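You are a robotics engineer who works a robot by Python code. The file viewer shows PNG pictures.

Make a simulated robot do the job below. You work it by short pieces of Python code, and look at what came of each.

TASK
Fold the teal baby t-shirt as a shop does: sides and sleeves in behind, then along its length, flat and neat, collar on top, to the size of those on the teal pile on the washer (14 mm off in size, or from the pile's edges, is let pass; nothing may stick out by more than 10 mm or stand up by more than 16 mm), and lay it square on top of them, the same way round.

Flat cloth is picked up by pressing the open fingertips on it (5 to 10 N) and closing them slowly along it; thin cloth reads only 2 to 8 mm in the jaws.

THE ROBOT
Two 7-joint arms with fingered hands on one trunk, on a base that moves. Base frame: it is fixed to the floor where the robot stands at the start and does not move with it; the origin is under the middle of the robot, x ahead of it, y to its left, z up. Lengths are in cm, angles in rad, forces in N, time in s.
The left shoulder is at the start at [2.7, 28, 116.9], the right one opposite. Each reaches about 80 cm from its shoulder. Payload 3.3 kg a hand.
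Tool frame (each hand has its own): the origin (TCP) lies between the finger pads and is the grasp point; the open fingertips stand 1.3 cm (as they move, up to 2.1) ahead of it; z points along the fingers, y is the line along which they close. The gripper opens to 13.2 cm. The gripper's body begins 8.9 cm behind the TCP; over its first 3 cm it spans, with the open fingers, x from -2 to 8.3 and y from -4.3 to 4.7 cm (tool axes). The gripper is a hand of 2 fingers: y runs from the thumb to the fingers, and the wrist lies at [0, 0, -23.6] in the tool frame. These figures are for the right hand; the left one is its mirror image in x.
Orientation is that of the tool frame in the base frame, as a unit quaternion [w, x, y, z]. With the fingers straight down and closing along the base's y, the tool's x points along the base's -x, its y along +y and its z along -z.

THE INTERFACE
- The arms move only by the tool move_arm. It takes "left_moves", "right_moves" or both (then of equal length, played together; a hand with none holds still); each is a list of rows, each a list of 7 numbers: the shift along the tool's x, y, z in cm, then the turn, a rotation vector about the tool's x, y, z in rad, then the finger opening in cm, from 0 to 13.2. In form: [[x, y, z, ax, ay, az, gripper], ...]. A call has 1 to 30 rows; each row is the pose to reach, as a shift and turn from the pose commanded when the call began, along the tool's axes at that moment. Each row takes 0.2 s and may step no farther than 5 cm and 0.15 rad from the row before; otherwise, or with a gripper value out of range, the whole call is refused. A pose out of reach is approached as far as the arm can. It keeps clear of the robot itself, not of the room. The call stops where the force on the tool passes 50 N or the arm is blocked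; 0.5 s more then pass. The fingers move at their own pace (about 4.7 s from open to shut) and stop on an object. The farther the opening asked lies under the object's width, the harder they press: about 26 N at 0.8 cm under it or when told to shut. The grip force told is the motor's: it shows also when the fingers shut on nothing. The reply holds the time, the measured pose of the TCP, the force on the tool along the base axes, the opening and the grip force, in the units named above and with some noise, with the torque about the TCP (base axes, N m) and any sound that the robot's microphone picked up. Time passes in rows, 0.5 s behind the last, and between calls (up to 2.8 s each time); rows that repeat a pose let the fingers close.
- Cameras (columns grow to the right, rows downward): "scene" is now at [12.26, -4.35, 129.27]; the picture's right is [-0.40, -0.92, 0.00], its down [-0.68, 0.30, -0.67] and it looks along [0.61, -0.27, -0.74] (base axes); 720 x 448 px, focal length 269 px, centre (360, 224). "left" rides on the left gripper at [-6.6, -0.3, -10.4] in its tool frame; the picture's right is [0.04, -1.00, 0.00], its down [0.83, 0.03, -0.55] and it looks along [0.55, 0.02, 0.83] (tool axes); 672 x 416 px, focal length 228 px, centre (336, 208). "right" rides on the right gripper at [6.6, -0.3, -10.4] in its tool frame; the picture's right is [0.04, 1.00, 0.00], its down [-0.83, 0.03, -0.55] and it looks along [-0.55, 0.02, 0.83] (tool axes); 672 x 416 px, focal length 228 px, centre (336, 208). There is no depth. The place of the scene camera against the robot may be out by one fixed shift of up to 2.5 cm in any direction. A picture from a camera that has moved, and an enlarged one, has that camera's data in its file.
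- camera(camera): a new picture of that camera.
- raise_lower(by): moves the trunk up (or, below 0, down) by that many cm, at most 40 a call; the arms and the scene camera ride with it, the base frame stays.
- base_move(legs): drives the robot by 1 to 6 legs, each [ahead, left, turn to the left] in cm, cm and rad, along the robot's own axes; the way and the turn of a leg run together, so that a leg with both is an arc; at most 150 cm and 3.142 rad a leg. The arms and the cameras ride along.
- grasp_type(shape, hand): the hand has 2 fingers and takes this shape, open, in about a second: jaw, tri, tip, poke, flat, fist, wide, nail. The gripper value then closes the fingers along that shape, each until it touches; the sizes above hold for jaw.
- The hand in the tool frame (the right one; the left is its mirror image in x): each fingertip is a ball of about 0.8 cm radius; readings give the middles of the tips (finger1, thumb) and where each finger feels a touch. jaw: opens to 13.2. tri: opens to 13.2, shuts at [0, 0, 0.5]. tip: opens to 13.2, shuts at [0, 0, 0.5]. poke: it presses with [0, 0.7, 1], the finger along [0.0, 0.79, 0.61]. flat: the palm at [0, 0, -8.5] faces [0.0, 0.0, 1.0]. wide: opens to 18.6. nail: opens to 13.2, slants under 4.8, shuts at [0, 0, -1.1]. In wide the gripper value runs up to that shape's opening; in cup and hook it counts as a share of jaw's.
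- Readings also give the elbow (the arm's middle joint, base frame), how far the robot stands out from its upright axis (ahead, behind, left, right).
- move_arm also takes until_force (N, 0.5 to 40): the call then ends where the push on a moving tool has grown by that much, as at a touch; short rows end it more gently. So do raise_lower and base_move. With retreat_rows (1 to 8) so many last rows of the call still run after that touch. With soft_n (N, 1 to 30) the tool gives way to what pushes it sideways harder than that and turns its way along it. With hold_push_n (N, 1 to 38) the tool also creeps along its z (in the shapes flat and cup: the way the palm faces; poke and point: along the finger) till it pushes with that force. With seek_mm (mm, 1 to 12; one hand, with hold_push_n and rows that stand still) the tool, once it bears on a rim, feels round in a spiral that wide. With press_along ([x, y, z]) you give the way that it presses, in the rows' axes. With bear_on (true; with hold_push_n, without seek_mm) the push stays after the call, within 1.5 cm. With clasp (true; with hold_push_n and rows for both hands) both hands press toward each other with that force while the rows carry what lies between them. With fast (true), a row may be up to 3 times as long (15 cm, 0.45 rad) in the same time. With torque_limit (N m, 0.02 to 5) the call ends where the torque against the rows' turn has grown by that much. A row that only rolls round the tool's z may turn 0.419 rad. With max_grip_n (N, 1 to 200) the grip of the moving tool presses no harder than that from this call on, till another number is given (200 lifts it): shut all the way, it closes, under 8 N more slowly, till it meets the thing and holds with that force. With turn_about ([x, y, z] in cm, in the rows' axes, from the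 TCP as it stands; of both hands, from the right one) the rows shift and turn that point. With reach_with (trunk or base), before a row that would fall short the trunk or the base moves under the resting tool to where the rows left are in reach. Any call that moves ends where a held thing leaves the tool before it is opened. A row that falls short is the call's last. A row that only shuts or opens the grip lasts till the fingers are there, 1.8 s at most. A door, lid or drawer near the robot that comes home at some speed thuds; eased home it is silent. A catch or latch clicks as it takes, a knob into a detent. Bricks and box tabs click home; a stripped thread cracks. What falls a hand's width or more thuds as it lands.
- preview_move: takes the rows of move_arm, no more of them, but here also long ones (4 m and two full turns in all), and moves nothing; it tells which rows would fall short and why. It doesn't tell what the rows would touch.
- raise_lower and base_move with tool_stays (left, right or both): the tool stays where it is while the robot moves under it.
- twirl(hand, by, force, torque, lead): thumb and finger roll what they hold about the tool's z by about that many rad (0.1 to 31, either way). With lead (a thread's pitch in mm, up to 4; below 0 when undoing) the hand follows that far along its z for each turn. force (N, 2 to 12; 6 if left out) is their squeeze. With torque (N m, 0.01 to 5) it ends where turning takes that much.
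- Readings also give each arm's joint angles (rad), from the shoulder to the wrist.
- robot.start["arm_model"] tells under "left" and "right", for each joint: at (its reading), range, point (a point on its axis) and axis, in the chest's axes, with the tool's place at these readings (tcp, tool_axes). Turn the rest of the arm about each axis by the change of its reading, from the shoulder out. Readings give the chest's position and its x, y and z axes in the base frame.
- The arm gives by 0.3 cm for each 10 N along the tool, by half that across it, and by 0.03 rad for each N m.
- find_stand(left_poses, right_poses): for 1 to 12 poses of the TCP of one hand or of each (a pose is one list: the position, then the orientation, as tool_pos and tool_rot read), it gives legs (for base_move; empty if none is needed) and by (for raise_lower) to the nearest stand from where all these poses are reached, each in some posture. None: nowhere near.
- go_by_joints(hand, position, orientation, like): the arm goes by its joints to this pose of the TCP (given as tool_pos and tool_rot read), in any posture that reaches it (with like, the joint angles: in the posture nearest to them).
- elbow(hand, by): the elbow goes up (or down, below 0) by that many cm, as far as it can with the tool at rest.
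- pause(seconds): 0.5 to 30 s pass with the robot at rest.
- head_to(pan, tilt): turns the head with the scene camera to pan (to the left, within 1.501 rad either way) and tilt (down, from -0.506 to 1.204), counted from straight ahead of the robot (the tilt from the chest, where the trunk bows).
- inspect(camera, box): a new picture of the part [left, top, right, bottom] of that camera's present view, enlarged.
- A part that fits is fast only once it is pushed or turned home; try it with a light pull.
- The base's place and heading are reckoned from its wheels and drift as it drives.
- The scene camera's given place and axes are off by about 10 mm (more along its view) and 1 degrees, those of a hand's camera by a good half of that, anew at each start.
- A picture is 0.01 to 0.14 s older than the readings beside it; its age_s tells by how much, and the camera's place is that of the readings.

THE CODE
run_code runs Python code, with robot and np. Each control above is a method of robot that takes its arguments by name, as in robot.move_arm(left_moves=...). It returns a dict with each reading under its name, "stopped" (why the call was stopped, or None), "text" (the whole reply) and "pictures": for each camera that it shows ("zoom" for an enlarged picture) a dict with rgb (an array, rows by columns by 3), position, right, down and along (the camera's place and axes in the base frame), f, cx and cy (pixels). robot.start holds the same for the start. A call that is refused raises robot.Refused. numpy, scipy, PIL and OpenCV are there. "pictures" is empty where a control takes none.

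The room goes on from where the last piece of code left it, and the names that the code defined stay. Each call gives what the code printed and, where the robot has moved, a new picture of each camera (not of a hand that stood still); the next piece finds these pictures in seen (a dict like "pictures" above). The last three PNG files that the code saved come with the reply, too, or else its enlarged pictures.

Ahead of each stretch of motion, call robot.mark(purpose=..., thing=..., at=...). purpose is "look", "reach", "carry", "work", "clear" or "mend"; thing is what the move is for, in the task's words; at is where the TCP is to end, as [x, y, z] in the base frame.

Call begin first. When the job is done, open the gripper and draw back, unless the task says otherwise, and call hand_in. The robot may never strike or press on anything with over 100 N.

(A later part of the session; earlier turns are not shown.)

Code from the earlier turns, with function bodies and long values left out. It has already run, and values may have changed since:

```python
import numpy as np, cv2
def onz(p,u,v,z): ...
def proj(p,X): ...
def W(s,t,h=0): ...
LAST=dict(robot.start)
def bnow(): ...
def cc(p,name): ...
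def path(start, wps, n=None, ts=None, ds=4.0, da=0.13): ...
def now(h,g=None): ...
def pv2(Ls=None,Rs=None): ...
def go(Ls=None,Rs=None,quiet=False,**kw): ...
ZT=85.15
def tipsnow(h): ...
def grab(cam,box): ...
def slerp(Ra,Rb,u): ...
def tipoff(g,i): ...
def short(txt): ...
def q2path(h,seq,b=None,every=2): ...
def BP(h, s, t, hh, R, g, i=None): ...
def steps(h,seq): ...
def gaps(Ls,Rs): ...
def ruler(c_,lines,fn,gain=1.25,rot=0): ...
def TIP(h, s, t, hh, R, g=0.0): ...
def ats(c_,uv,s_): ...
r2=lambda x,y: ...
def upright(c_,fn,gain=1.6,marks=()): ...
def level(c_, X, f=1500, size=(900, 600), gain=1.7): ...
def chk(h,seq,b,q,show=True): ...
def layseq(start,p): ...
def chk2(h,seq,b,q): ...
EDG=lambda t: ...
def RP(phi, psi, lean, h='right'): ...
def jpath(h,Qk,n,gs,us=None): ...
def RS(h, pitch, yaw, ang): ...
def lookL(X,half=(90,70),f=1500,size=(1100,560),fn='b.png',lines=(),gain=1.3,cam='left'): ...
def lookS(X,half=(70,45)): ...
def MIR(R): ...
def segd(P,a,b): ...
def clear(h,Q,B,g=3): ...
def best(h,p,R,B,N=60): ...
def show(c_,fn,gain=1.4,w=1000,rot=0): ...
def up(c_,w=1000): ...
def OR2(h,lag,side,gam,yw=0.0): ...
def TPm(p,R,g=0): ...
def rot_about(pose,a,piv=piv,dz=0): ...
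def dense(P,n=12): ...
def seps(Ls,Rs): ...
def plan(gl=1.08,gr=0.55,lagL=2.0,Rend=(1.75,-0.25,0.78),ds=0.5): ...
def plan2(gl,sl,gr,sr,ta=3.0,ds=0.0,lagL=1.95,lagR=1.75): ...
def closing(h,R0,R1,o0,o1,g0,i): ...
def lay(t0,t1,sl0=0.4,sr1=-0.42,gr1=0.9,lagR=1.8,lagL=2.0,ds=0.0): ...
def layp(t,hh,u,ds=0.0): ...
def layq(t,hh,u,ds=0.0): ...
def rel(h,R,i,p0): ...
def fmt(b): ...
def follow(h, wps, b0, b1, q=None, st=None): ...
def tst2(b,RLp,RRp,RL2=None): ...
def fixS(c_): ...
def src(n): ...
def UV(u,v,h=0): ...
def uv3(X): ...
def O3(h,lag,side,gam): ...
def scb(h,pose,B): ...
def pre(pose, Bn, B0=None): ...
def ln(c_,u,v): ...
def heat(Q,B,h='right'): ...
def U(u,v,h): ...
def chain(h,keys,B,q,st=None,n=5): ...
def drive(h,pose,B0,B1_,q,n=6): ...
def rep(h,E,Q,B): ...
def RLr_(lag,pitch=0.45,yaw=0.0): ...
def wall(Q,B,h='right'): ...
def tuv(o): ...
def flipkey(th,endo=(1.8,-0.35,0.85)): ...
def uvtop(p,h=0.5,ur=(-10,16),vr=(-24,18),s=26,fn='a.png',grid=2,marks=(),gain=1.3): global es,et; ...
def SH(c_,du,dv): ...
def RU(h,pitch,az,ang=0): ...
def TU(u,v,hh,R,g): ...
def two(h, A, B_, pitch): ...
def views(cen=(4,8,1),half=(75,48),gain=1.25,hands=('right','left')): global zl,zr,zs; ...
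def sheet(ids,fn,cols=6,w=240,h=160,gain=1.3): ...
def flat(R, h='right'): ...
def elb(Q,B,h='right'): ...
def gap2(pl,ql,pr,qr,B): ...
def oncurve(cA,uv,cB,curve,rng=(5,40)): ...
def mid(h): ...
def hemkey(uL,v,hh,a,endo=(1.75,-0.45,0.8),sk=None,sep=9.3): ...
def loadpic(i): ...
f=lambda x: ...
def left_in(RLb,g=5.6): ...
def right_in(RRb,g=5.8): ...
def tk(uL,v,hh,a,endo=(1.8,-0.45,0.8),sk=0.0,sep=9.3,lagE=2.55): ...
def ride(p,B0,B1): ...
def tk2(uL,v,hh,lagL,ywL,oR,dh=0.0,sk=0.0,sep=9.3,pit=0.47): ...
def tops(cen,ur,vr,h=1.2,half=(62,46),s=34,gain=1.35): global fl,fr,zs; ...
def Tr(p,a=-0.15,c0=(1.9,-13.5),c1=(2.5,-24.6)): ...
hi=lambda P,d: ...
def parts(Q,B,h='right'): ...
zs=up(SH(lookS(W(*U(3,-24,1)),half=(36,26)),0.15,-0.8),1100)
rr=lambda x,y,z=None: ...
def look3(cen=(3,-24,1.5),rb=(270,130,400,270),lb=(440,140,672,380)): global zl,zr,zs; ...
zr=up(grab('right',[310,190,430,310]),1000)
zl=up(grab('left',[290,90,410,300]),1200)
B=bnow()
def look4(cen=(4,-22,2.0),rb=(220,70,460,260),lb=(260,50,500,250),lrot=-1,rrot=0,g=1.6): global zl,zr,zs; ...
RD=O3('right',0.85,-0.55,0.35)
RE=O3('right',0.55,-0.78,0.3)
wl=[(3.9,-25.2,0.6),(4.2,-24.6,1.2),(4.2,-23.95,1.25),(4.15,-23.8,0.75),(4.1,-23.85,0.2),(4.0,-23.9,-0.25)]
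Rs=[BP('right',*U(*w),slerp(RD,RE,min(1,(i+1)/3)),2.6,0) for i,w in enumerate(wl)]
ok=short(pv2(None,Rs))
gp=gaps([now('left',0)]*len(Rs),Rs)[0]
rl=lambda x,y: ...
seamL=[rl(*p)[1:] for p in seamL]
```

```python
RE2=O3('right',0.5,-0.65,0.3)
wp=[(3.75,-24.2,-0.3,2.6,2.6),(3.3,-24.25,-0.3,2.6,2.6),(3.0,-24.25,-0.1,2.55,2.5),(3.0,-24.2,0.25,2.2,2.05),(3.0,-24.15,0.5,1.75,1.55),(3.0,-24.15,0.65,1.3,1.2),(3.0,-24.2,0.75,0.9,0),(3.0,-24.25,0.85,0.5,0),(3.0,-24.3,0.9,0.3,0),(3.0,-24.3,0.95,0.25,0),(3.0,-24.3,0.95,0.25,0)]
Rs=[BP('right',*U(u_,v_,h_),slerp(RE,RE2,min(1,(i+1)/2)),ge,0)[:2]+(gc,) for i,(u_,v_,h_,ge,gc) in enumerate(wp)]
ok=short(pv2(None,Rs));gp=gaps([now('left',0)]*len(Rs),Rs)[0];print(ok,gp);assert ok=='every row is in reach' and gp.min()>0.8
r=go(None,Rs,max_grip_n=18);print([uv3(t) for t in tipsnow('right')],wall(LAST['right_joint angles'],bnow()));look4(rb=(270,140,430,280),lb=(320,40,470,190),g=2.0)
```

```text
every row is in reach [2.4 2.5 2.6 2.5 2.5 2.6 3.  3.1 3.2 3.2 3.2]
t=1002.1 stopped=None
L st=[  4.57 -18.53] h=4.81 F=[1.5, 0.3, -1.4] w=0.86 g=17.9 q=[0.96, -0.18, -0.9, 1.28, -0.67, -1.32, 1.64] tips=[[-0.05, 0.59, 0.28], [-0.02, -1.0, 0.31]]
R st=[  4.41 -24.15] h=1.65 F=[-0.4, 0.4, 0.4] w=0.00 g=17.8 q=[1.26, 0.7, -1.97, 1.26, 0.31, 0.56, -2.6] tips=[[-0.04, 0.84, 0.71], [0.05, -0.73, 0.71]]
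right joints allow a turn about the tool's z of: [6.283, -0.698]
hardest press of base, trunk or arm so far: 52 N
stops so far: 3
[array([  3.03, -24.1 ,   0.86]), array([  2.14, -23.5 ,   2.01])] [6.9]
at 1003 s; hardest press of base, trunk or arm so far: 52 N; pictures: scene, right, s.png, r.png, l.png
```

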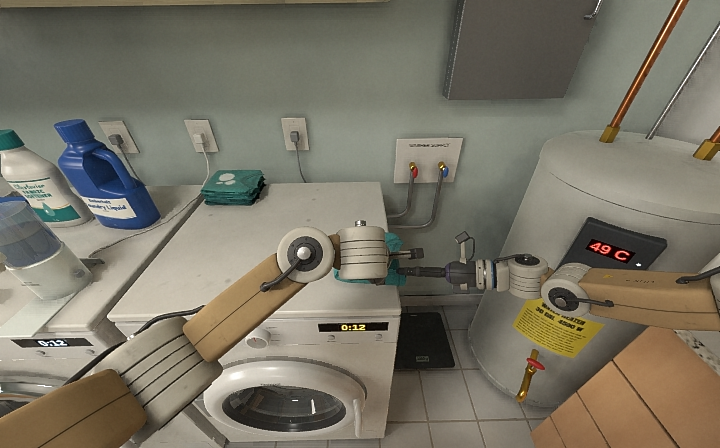

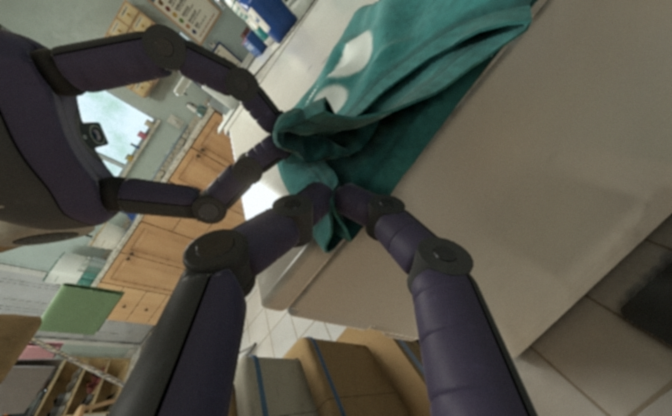

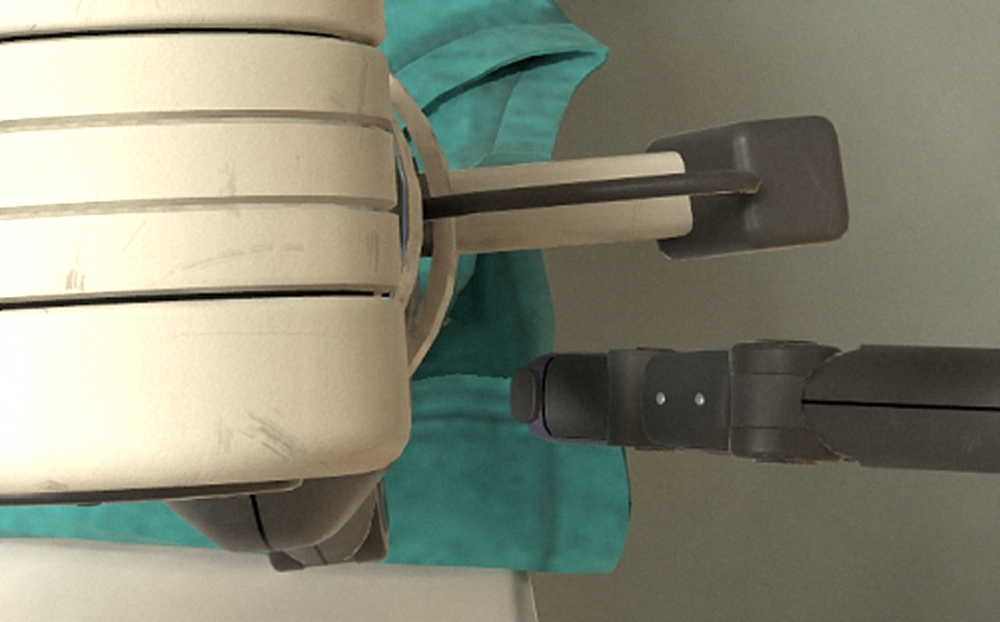

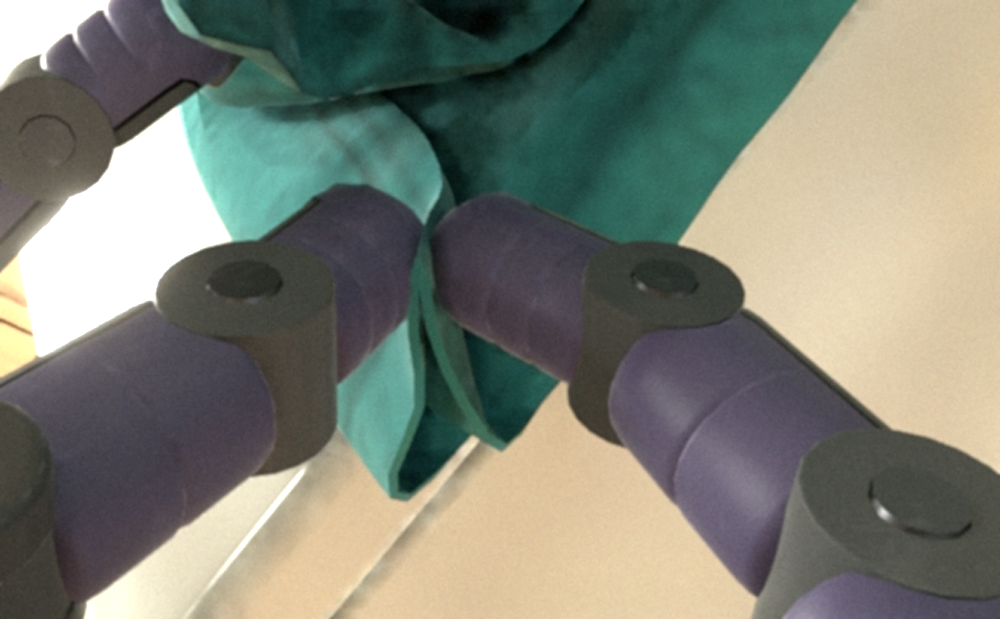

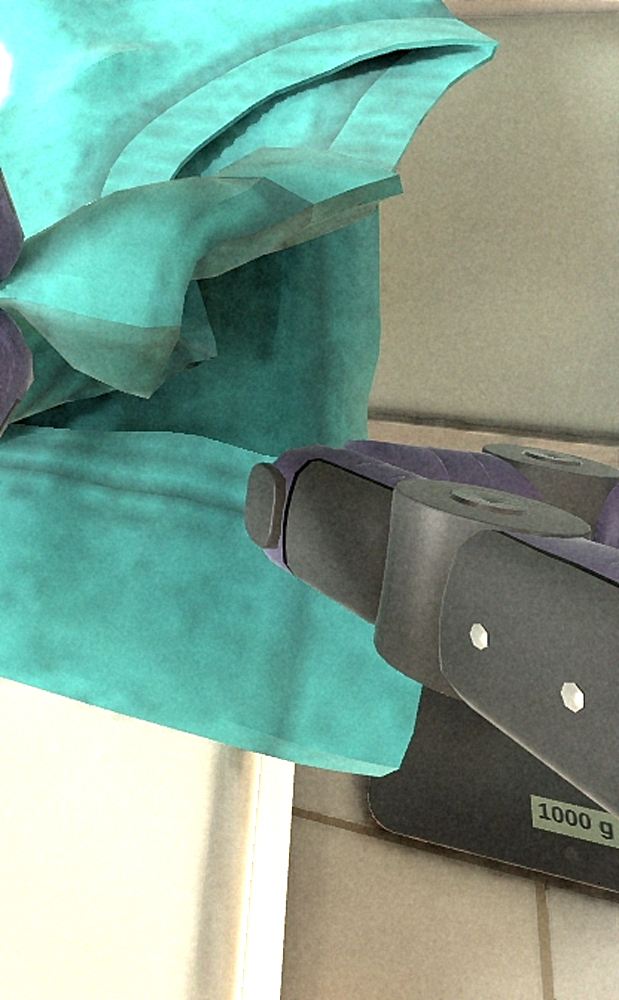

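```python
R0=now('right',0);L0=now('left',0);RE2=R0[1];print(mid('right'))
Rs=path(R0,[TIP('right',*U(3.6,-23.8,2.0),RE2),TIP('right',*U(5.6,-23.65,2.1),RE2)],n=7)
Ls=path(L0,[TIP('left',*U(3.2,-18.7,5.4),L0[1])],n=4)
ok=short(pv2(Ls+[Ls[-1]]*3,Rs));print(ok);assert ok=='every row is in reach'
robot.mark(purpose='mend',thing='teal baby t-shirt (draw the near flap further in)',at=[float(x) for x in Rs[-1][0]])
r=go(Ls,Rs);print(mid('right'),mid('left'),wall(LAST['right_joint angles'],bnow()));look4(rb=(200,20,560,290),lb=(250,60,480,340),g=1.8)
```

```text
[  2.59 -23.8    1.43]
every row is in reach
t=1007.7 stopped=None
L st=[  4.71 -18.27] h=5.76 F=[1.8, 0.3, -1.6] w=0.86 g=17.5 q=[0.96, -0.19, -0.85, 1.3, -0.69, -1.35, 1.62] tips=[[-0.05, 0.59, 0.28], [-0.02, -1.0, 0.31]]
R st=[  7.34 -23.65] h=2.32 F=[-0.6, 0.1, 0.5] w=0.00 g=18.2 q=[1.26, 0.62, -1.93, 1.09, 0.29, 0.65, -2.55] tips=[[0.0, 0.8, 0.72], [0.05, -0.73, 0.71]]
left joints allow a turn about the tool's z of: [4.189, -0.873]
right joints allow a turn about the tool's z of: [6.283, -1.047]
hardest press of base, trunk or arm so far: 52 N
stops so far: 3
[  5.55 -23.55   2.13] [  3.18 -18.71   5.42] [8.9]
at 1008 s; hardest press of base, trunk or arm so far: 52 N; pictures: scene, right, left, s.png, r.png, l.png
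```

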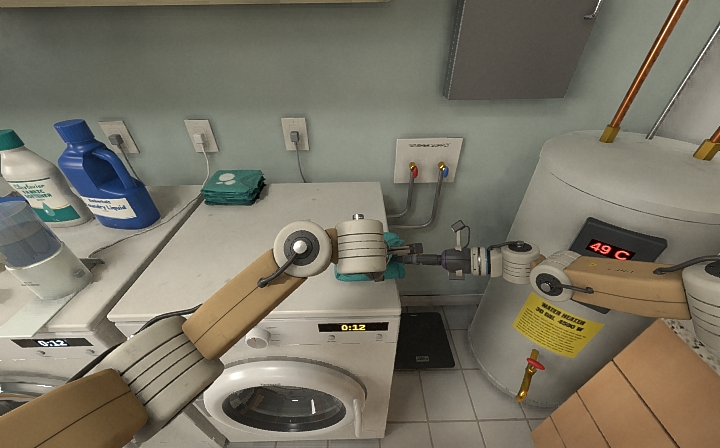

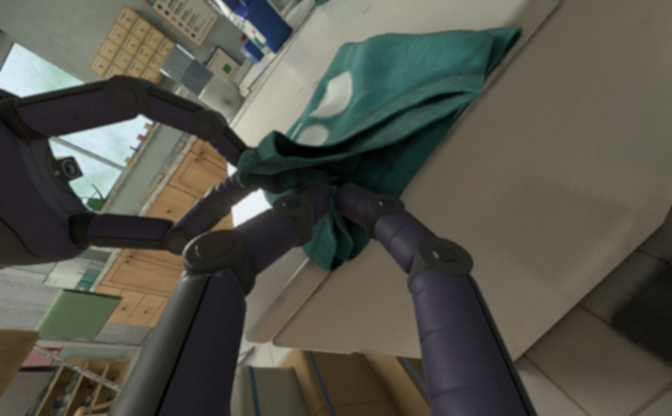

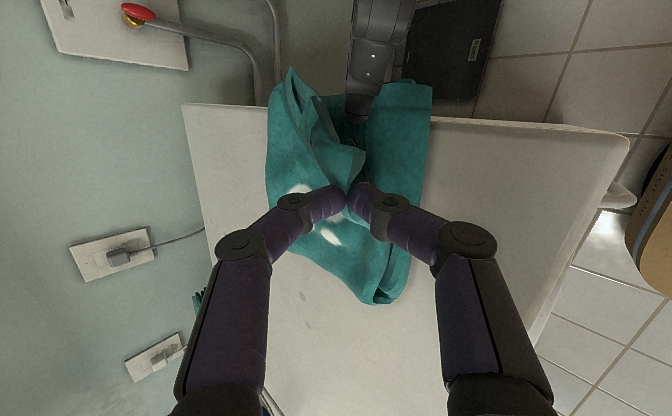

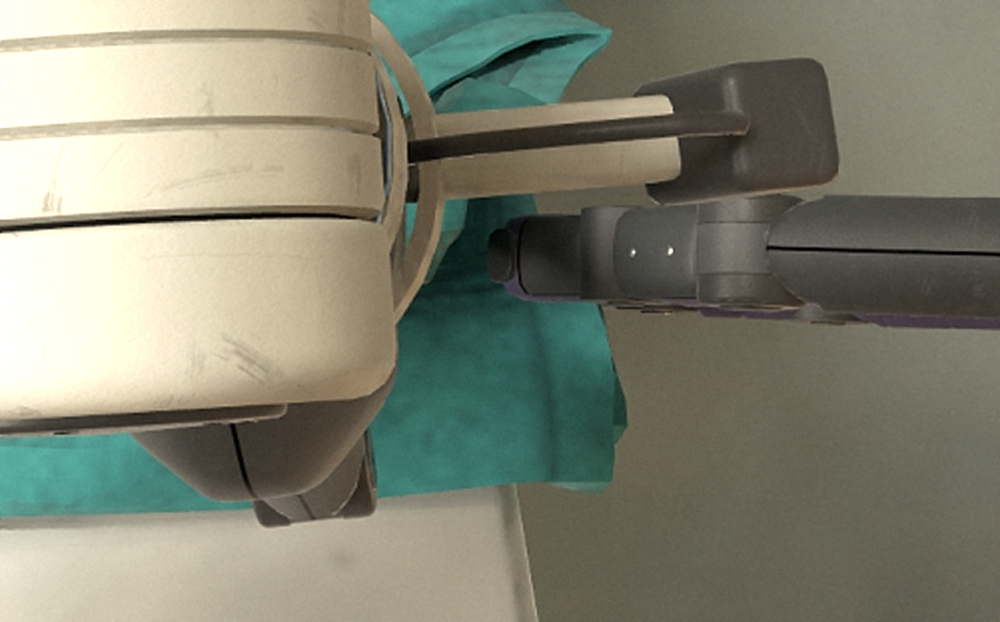

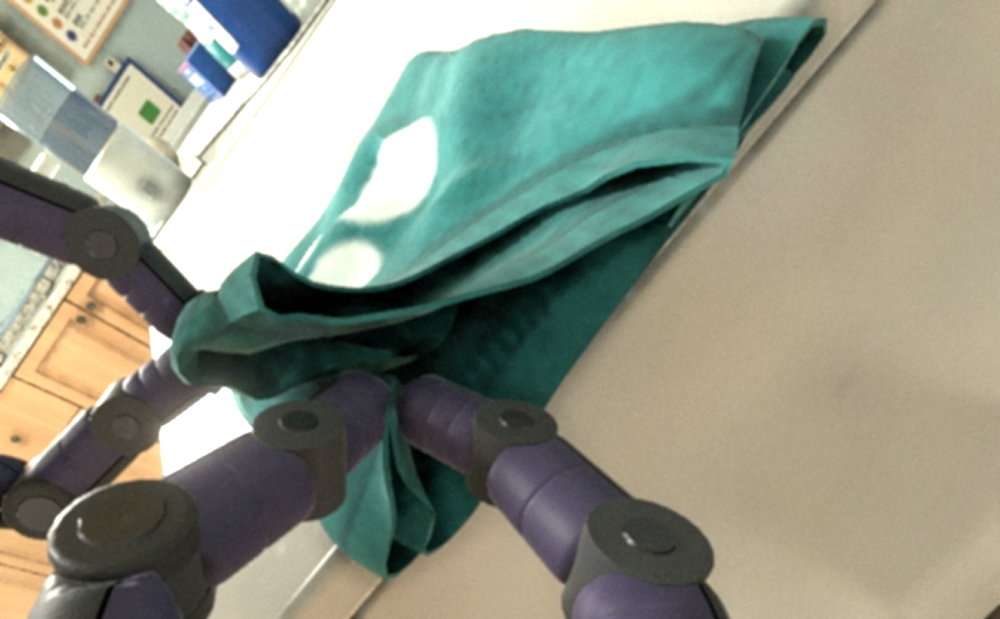

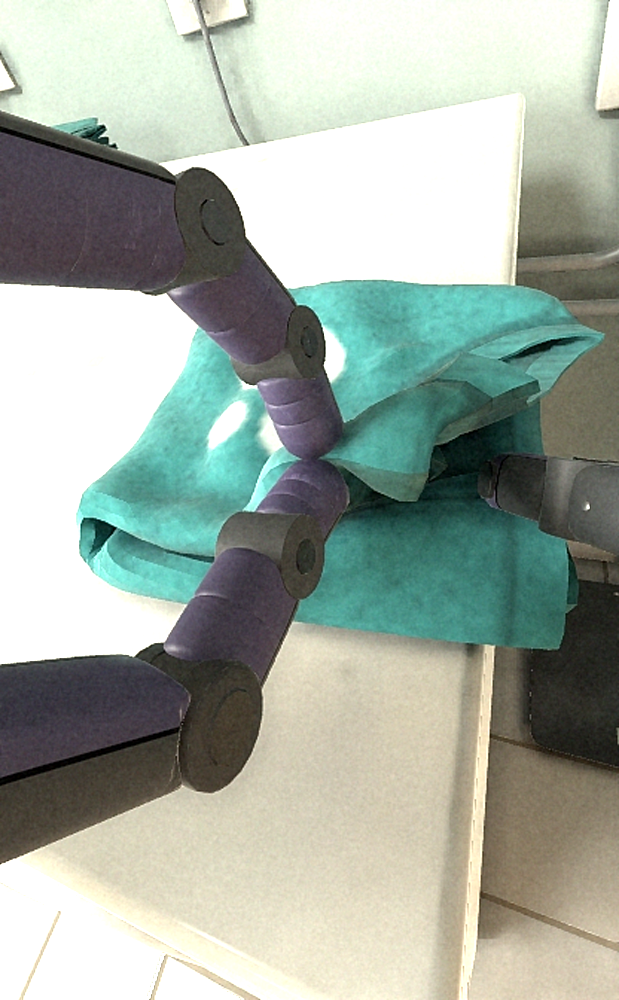

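```python
print('nose',tuv([(zs,610,488),(zr,388,577),rl(560,650)]))
print('far hem corner',[uv3(onz(zr,824,24,ZT+h_)) for h_ in (0,0.3,0.6)])
print('far neck',tuv([(zs,611,34),(zr,730,168),rl(604,337)]))
print('far shoulder',[uv3(onz(zr,760,38,ZT+h_)) for h_ in (1.0,1.4)])
print('near edge',[uv3(onz(zl,*rl(*p)[1:],ZT+0.35)).round(1).tolist() for p in [(480,645),(400,635),(300,621),(185,603),(120,592)]],[uv3(onz(zs,*p,ZT+0.35)).round(1).tolist() for p in [(520,484),(400,497),(200,512),(10,519)]])
fl=cc(robot.camera(camera='left')['pictures']['left'],'left');uvtop(fl,h=0.5,ur=(-4,22),vr=(-28,-2),s=34,fn='l.png',grid=2)
zS=SH(lookS(W(*U(8,-15,1)),half=(62,46)),0.15,-0.68);uvtop(zS,h=0.8,ur=(-4,22),vr=(-28,-2),s=34,fn='s.png',grid=2)
```

```text
nose (array([  2.04, -24.66,  -0.33]), array([0.08, 0.02, 0.08]))
far hem corner [array([ 17.77, -23.88,   0.  ]), array([ 17.42, -24.19,   0.3 ]), array([ 17.06, -24.51,   0.6 ])]
far neck (array([ 13.11, -25.91,   1.43]), array([0.07, 0.07, 0.09]))
far shoulder [array([ 16.43, -23.74,   1.  ]), array([ 15.96, -24.22,   1.4 ])]
near edge [[1.5, -22.8, 0.4], [1.3, -20.7, 0.4], [1.0, -17.7, 0.4], [0.7, -13.7, 0.4], [0.6, -11.0, 0.4]] [[1.5, -22.8, 0.4], [1.2, -20.5, 0.4], [0.8, -16.8, 0.4], [0.7, -13.2, 0.4]]
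at 1012 s; hardest press of base, trunk or arm so far: 52 N; pictures: l.png, s.png
```

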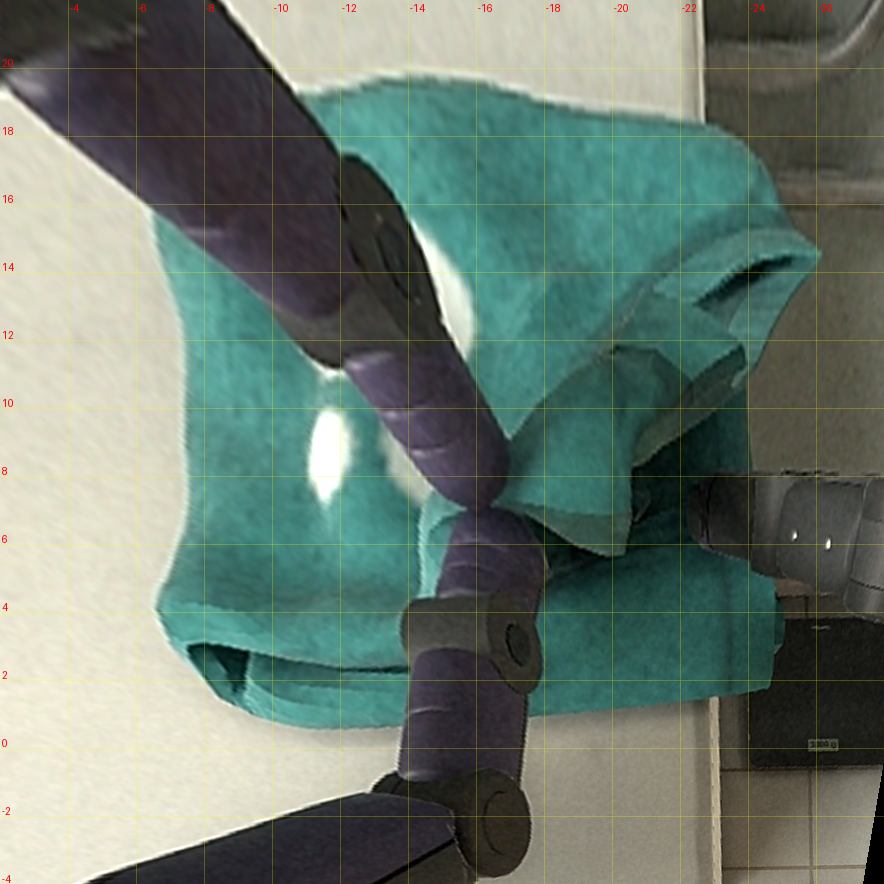

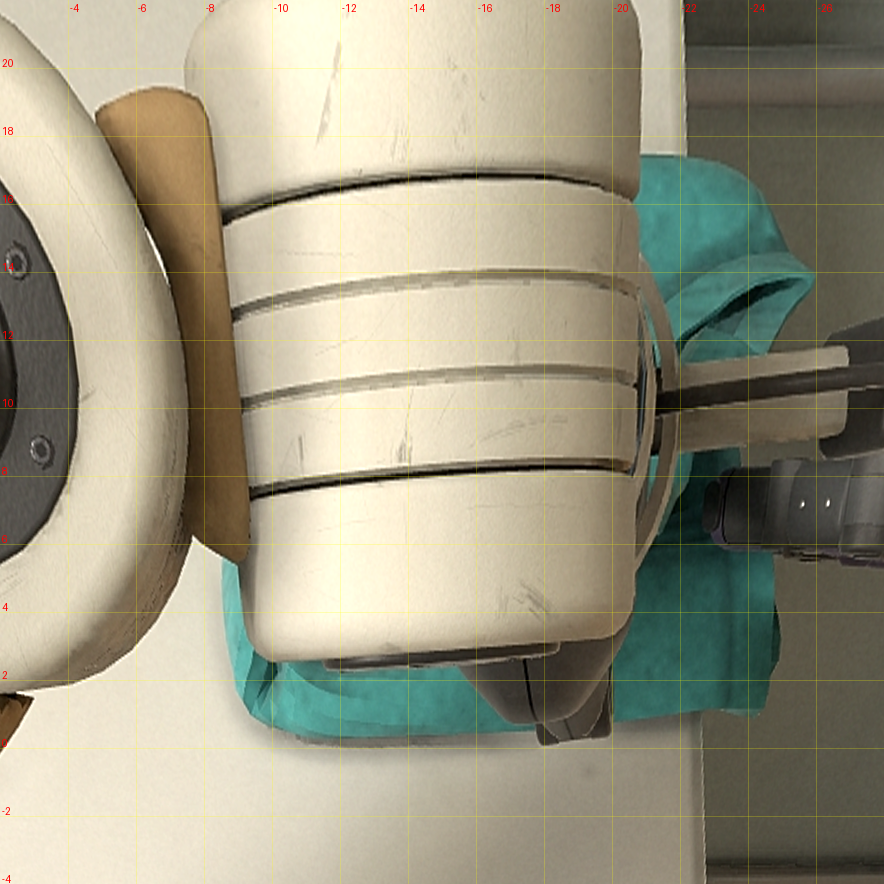

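```python
R0=now('right',0)
Rs=path(R0,[TIP('right',*U(6.7,-23.55,2.1),RE2),TIP('right',*U(7.8,-23.45,1.9),RE2)],n=5)
r=go(None,Rs);print(mid('right'),mid('left'));look4(cen=(5,-20,2),rb=(200,20,560,330),lb=(250,60,480,340),g=1.6)
fl=cc(robot.camera(camera='left')['pictures']['left'],'left');uvtop(fl,h=0.4,ur=(-4,22),vr=(-28,-2),s=34,fn='l.png',grid=2)
```

```text
t=1016.3 stopped=None
L st=[  4.7  -18.28] h=5.76 F=[1.8, 0.4, -1.6] w=0.86 g=18.0 q=[0.96, -0.19, -0.85, 1.3, -0.69, -1.35, 1.62] tips=[[-0.05, 0.59, 0.28], [-0.02, -1.0, 0.31]]
R st=[  9.66 -23.41] h=2.08 F=[-0.5, 0.5, 0.7] w=0.00 g=18.0 q=[1.23, 0.52, -1.89, 0.89, 0.28, 0.75, -2.52] tips=[[0.0, 0.8, 0.72], [0.05, -0.73, 0.71]]
right joints allow a turn about the tool's z of: [6.283, -1.222]
hardest press of base, trunk or arm so far: 52 N
stops so far: 3
[  7.89 -23.5    1.89] [  3.17 -18.72   5.42]
at 1017 s; hardest press of base, trunk or arm so far: 52 N; pictures: scene, right, s.png, r.png, l.png
```

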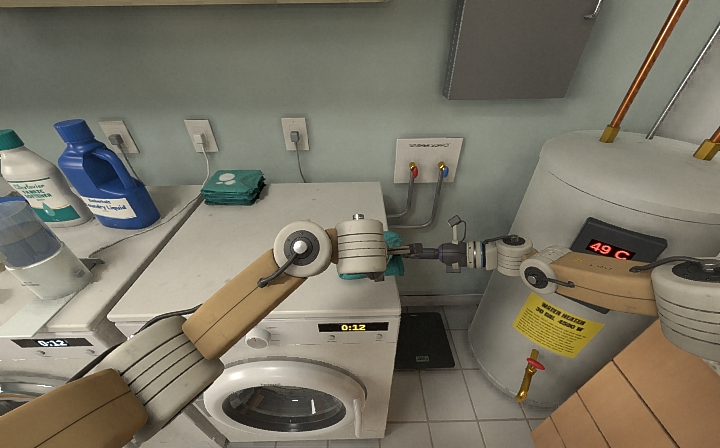

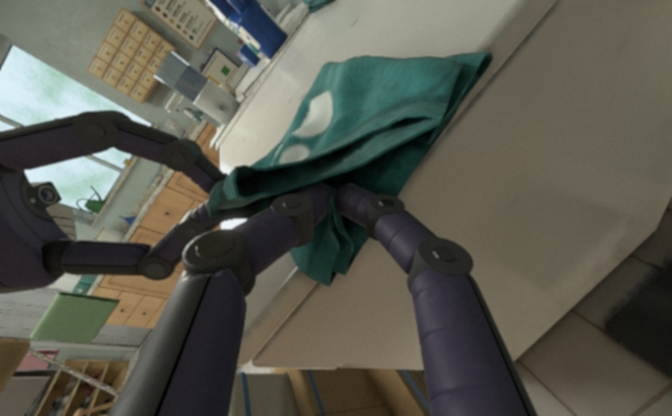

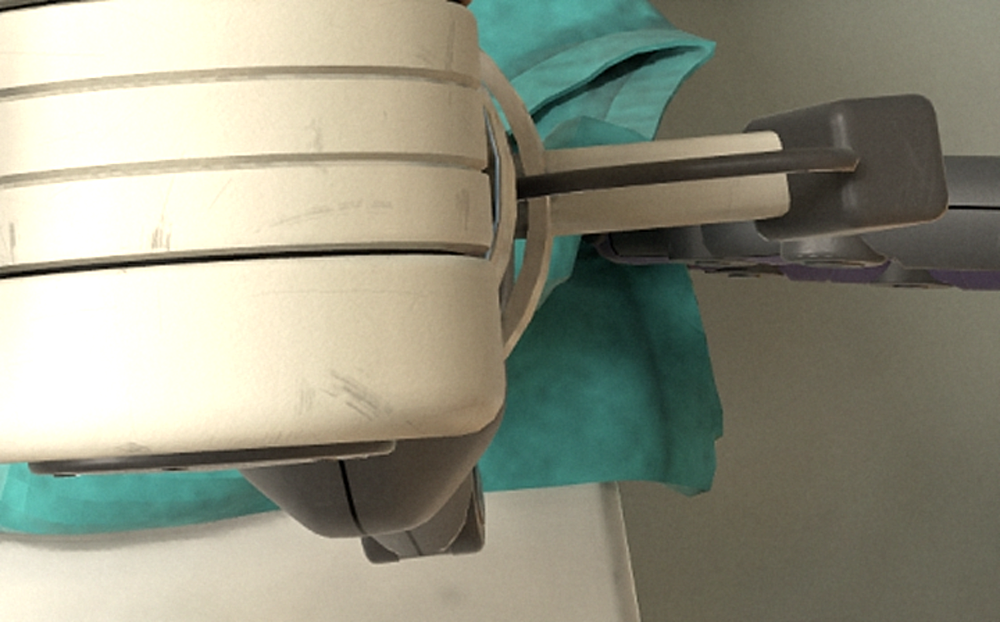

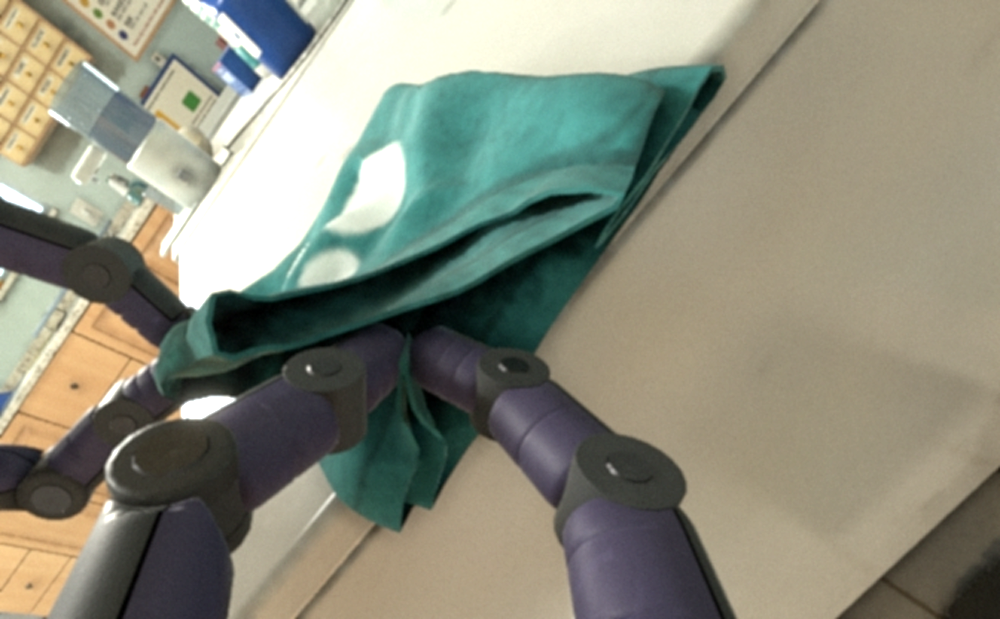

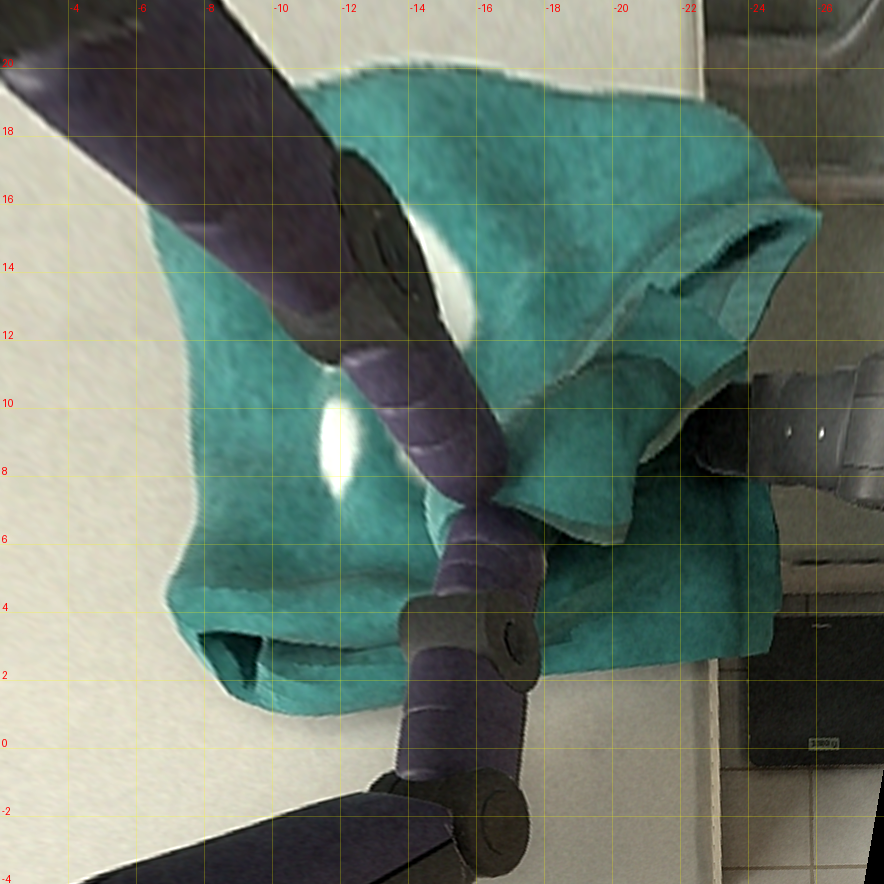

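```python
print('nose',tuv([(zs,708,493),(zr,399,530)]))
print('far hem corner',[uv3(onz(zr,724,70,ZT+h_)) for h_ in (0,0.3,0.6)])
print('far neck',tuv([(zs,715,44),(zr,622,205)]))
print('far shoulder',[uv3(onz(zr,660,92,ZT+h_)) for h_ in (1.0,1.4)])
print('near edge',[uv3(onz(zs,*p,ZT+0.4)).round(1).tolist() for p in [(620,482),(490,491),(275,511),(150,529),(50,534),(5,522)]])
print('far fold corner',[uv3(onz(zr,390,88,ZT+h_)) for h_ in (2.0,2.6)])
```

```text
nose (array([  3.47, -24.67,  -1.16]), array([0.02, 0.02]))
far hem corner [array([ 18.36, -23.68,   0.  ]), array([ 18.05, -24.01,   0.3 ]), array([ 17.74, -24.34,   0.6 ])]
far neck (array([ 13.42, -25.81,   1.75]), array([0.11, 0.11]))
far shoulder [array([ 16.77, -23.52,   1.  ]), array([ 16.39, -24.03,   1.4 ])]
near edge [[2.4, -22.7, 0.4], [2.2, -20.3, 0.4], [1.7, -16.2, 0.4], [1.3, -13.8, 0.4], [1.2, -12.0, 0.4], [1.5, -11.1, 0.4]]
far fold corner [array([16.23, -7.41,  2.  ]), array([15.62, -9.72,  2.6 ])]
at 1017 s; hardest press of base, trunk or arm so far: 52 N; pictures: none, as the robot has not moved
```

```python
R0=now('right',0)
Rs=path(R0,[TIP('right',*U(8.5,-23.45,1.5),RE2)],n=3)
b0=uv3(Rs[-1][0]+RE2@np.array(LAST['right_fingertips'][0]));print(b0)
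Rs+=[BP('right',*U(b0[0]+du,b0[1]+dv_,b0[2]+dh),RE2,ge,0)[:2]+(gc,) for du,dv_,dh,ge,gc in [(0.15,-0.1,-0.1,0.6,1.4),(0.45,-0.5,-0.2,1.2,1.4),(0.8,-1.3,-0.3,1.4,1.4),(0.9,-2.4,-0.2,1.4,1.4),(0.6,-3.8,0.4,1.4,1.4),(0.0,-4.8,1.4,1.4,1.4)]]
ok=short(pv2(None,Rs));print(ok,wall(q2path('right',Rs),B).min());assert ok=='every row is in reach'
robot.mark(purpose='clear',thing='teal baby t-shirt (near flap)',at=[float(x) for x in Rs[-1][0]])
r=go(None,Rs);print([uv3(t) for t in tipsnow('right')],wall(LAST['right_joint angles'],bnow()));look4(cen=(5,-20,2),rb=(170,40,480,290),lb=(250,50,480,300),g=1.7)
```

```text
[  8.95 -23.74   0.95]
every row is in reach 9.499999999999993
t=1022.6 stopped=None
L st=[  4.71 -18.26] h=5.76 F=[1.7, 0.2, -1.5] w=0.86 g=17.5 q=[0.96, -0.19, -0.85, 1.3, -0.7, -1.35, 1.62] tips=[[-0.05, 0.59, 0.28], [-0.02, -1.0, 0.31]]
R st=[ 10.3 -27.7] h=3.48 F=[-0.2, 0.1, 0.4] w=1.31 g=0.1 q=[1.25, 0.61, -1.89, 0.89, 0.29, 0.84, -2.5] tips=[[-0.02, 1.47, 0.55], [0.01, -1.46, 0.53]]
right joints allow a turn about the tool's z of: [6.283, -1.222]
hardest press of base, trunk or arm so far: 52 N
stops so far: 3
[array([  8.94, -28.53,   2.3 ]), array([  7.19, -27.42,   4.37])] [9.2]
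at 1023 s; hardest press of base, trunk or arm so far: 52 N; pictures: scene, right, s.png, r.png, l.png
```

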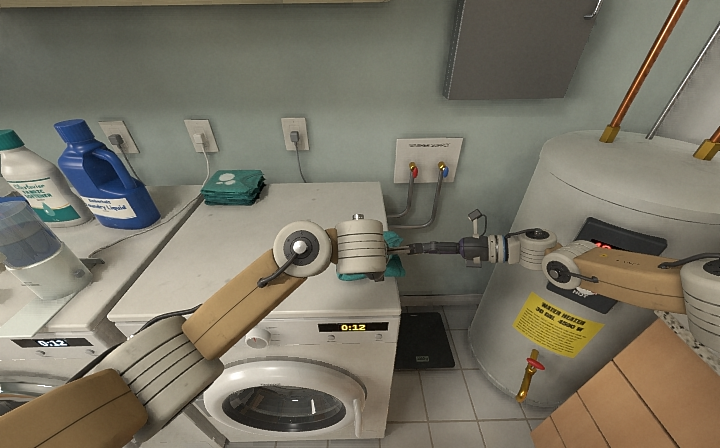

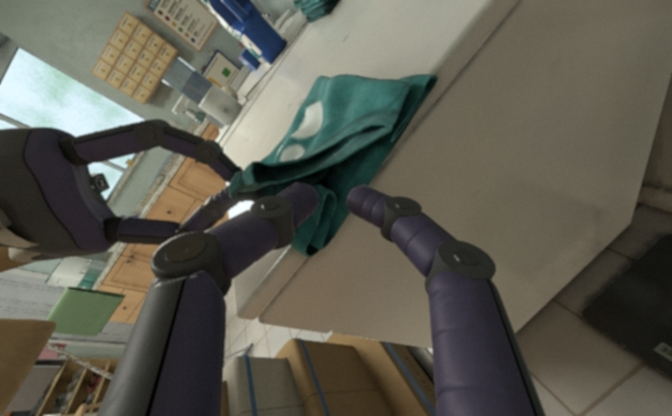

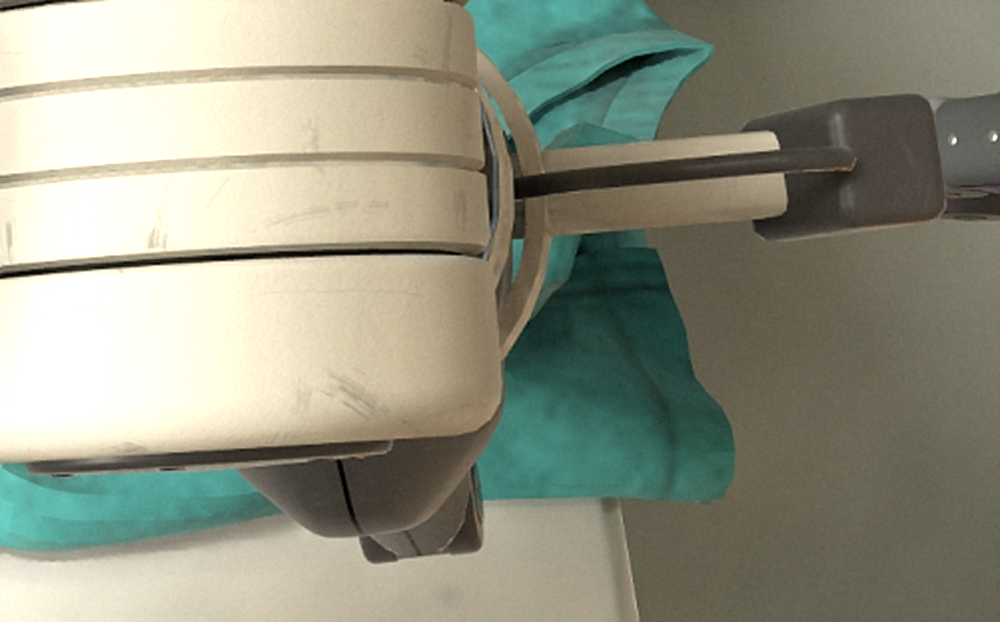

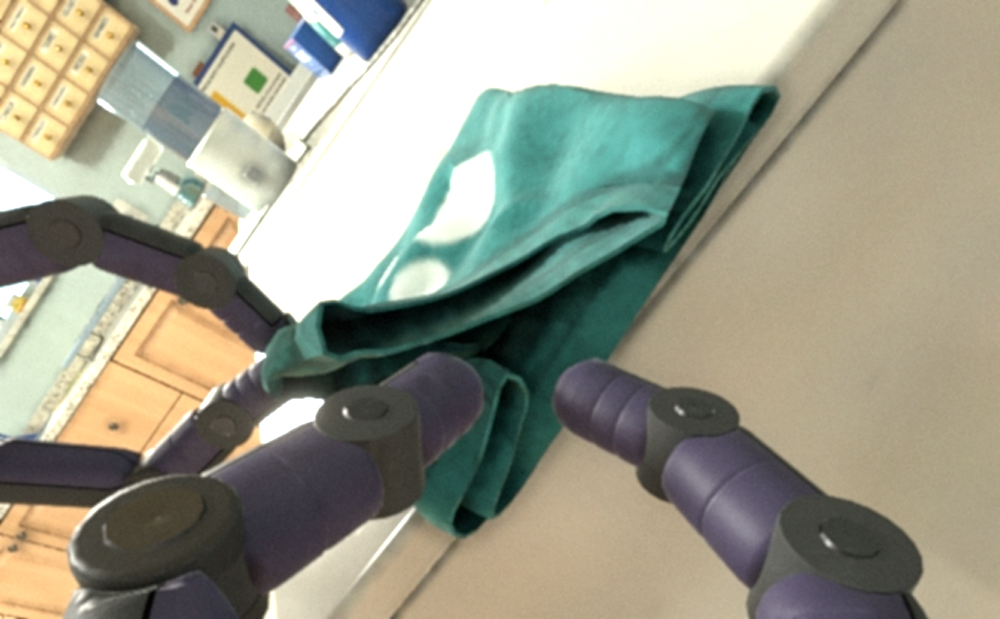

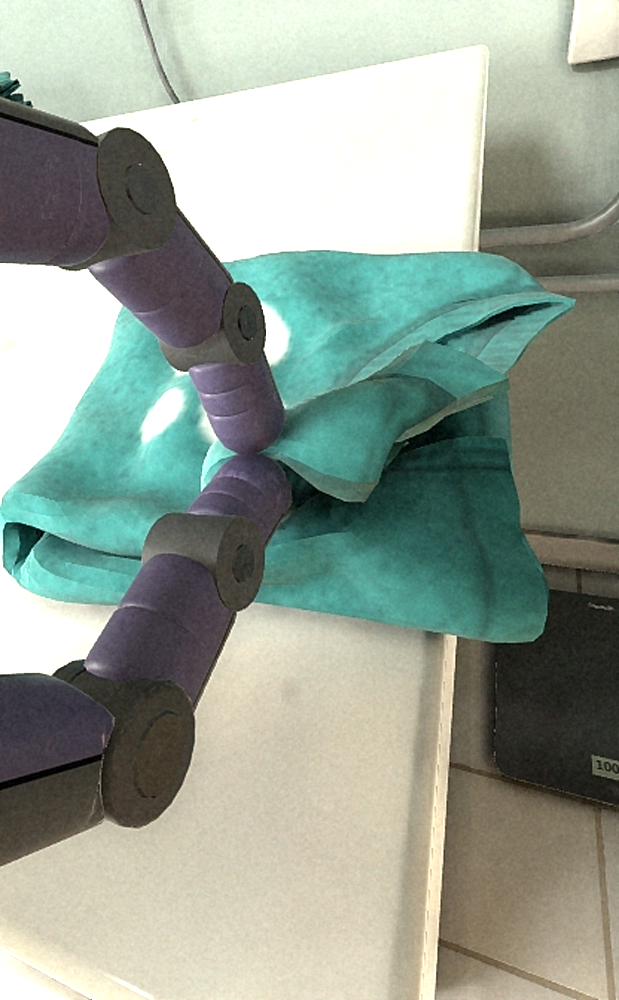

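```python
print('nose',tuv([(zs,722,500),(zr,457,536),rl(533,642)]))
print('flap corner',tuv([(zs,655,247),(zr,520,378),rl(506,438)]))
print('far hem corner',[uv3(onz(zr,778,90,ZT+h_)) for h_ in (0,0.3,0.6)],'far flap corner',[uv3(onz(zr,668,251,ZT+h_)) for h_ in (0.3,0.6)])
print('near edge scene',[uv3(onz(zs,*p,ZT+0.4)).round(2).tolist() for p in [(620,498),(490,498),(275,514),(150,538),(50,550),(5,548)]])
print('near edge left',[uv3(onz(zl,*rl(*p)[1:],ZT+0.4)).round(2).tolist() for p in [(450,634),(380,625),(290,608),(240,603),(115,603),(60,602),(25,594)]])
z2=up(grab('right',[350,55,450,165]),1000);ruler(z2,[],'r.png',2.0)
z3=up(grab('left',[300,215,420,330]),1000);ruler(z3,[],'l.png',1.5,rot=-1)
```

```text
nose (array([  2.74, -24.82,  -0.44]), array([0.06, 0.02, 0.06]))
flap corner (array([  7.92, -24.03,   1.11]), array([0.09, 0.2 , 0.11]))
far hem corner [array([ 18.56, -23.53,   0.  ]), array([ 18.3 , -23.94,   0.3 ]), array([ 18.03, -24.36,   0.6 ])] far flap corner [array([ 13.11, -24.76,   0.3 ]), array([ 13.  , -25.15,   0.6 ])]
near edge scene [[1.98, -22.71, 0.4], [2.0, -20.26, 0.4], [1.63, -16.2, 0.4], [1.06, -13.85, 0.4], [0.79, -11.99, 0.4], [0.84, -11.15, 0.4]]
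near edge left [[2.22, -22.97, 0.4], [2.08, -21.32, 0.4], [2.05, -18.94, 0.4], [1.9, -17.52, 0.4], [1.1, -13.74, 0.4], [0.75, -11.88, 0.4], [0.73, -10.48, 0.4]]
at 1023 s; hardest press of base, trunk or arm so far: 52 N; pictures: r.png, l.png
```

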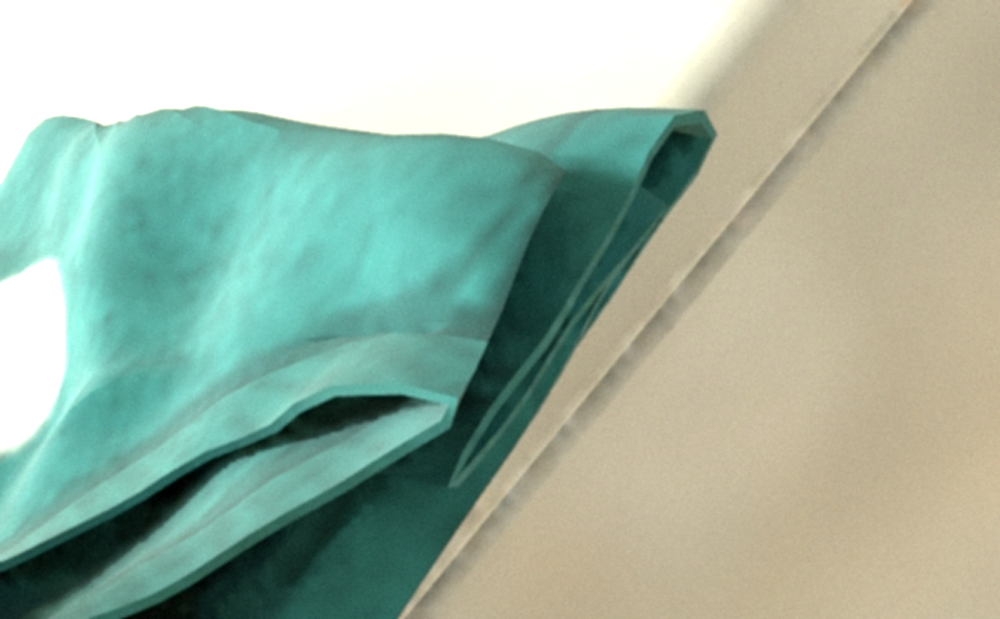

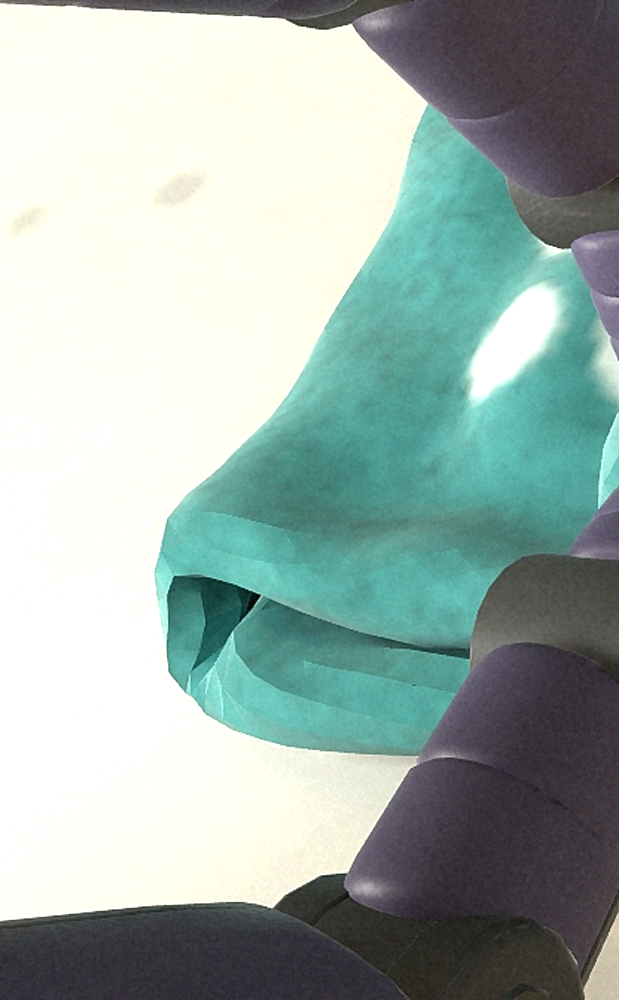

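```python
zr_old=zr;z2_old=z2
for o in ((0.3,0.0,0.8),(0.3,0.1,1.0),(0.25,0.25,0.9),(0.45,0.2,0.8),(0.3,-0.2,0.8)):
    RG=O3('right',*o);R0=now('right')
    K=[BP('right',*U(9.0,-27.0,2.4),slerp(R0[1],RG,0.7),1.4,1),BP('right',*U(10.8,-25.4,1.45),RG,1.3,1)]
    Rs=path(R0,K,n=9,ts=[6,9]);R2=[BP('right',*U(13.8,-24.25,1.35),RG,1.2,1),BP('right',*U(13.8,-24.25,1.35),RG,0.2,1),BP('right',*U(11.2,-24.0,2.0),RG,0.2,1)]
    Q=q2path('right',Rs+R2);print(o,steps('right',Rs),short(pv2(None,Rs+R2)),Q[-2].round(2),wall(Q,B).min().round(1),heat(Q,B).min(),gaps([now('left',0)]*12,Rs+R2)[0].min(),uv3(R2[0][0]+RG@tipoff(1.2,0)))
```

```text
(0.3, 0.0, 0.8) (np.float64(1.01), np.float64(0.097)) every row is in reach [ 1.03  0.53 -1.61  1.08  0.28  0.13 -2.1 ] 6.8 11.7 6.6 [ 13.8  -25.08  -1.32]
(0.3, 0.1, 1.0) (np.float64(1.02), np.float64(0.119)) every row is in reach [ 1.    0.53 -1.6   1.27  0.34 -0.26 -2.12] 5.9 12.2 5.9 [ 13.52 -25.07  -1.31]
(0.25, 0.25, 0.9) (np.float64(1.02), np.float64(0.127)) every row is in reach [ 1.09  0.57 -1.61  1.29  0.13 -0.21 -1.89] 5.6 12.1 5.9 [ 13.11 -24.92  -1.28]
(0.45, 0.2, 0.8) (np.float64(0.99), np.float64(0.111)) every row is in reach [ 1.23  0.57 -1.72  1.28  0.01 -0.16 -1.93] 5.5 12.1 5.6 [ 13.24 -25.44  -1.12]
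(0.3, -0.2, 0.8) (np.float64(1.01), np.float64(0.082)) every row is in reach [ 0.93  0.43 -1.54  0.84  0.43  0.36 -2.24] 8.2 11.5 6.7 [ 14.36 -25.06  -1.27]
at 1023 s; hardest press of base, trunk or arm so far: 52 N; pictures: scene
```

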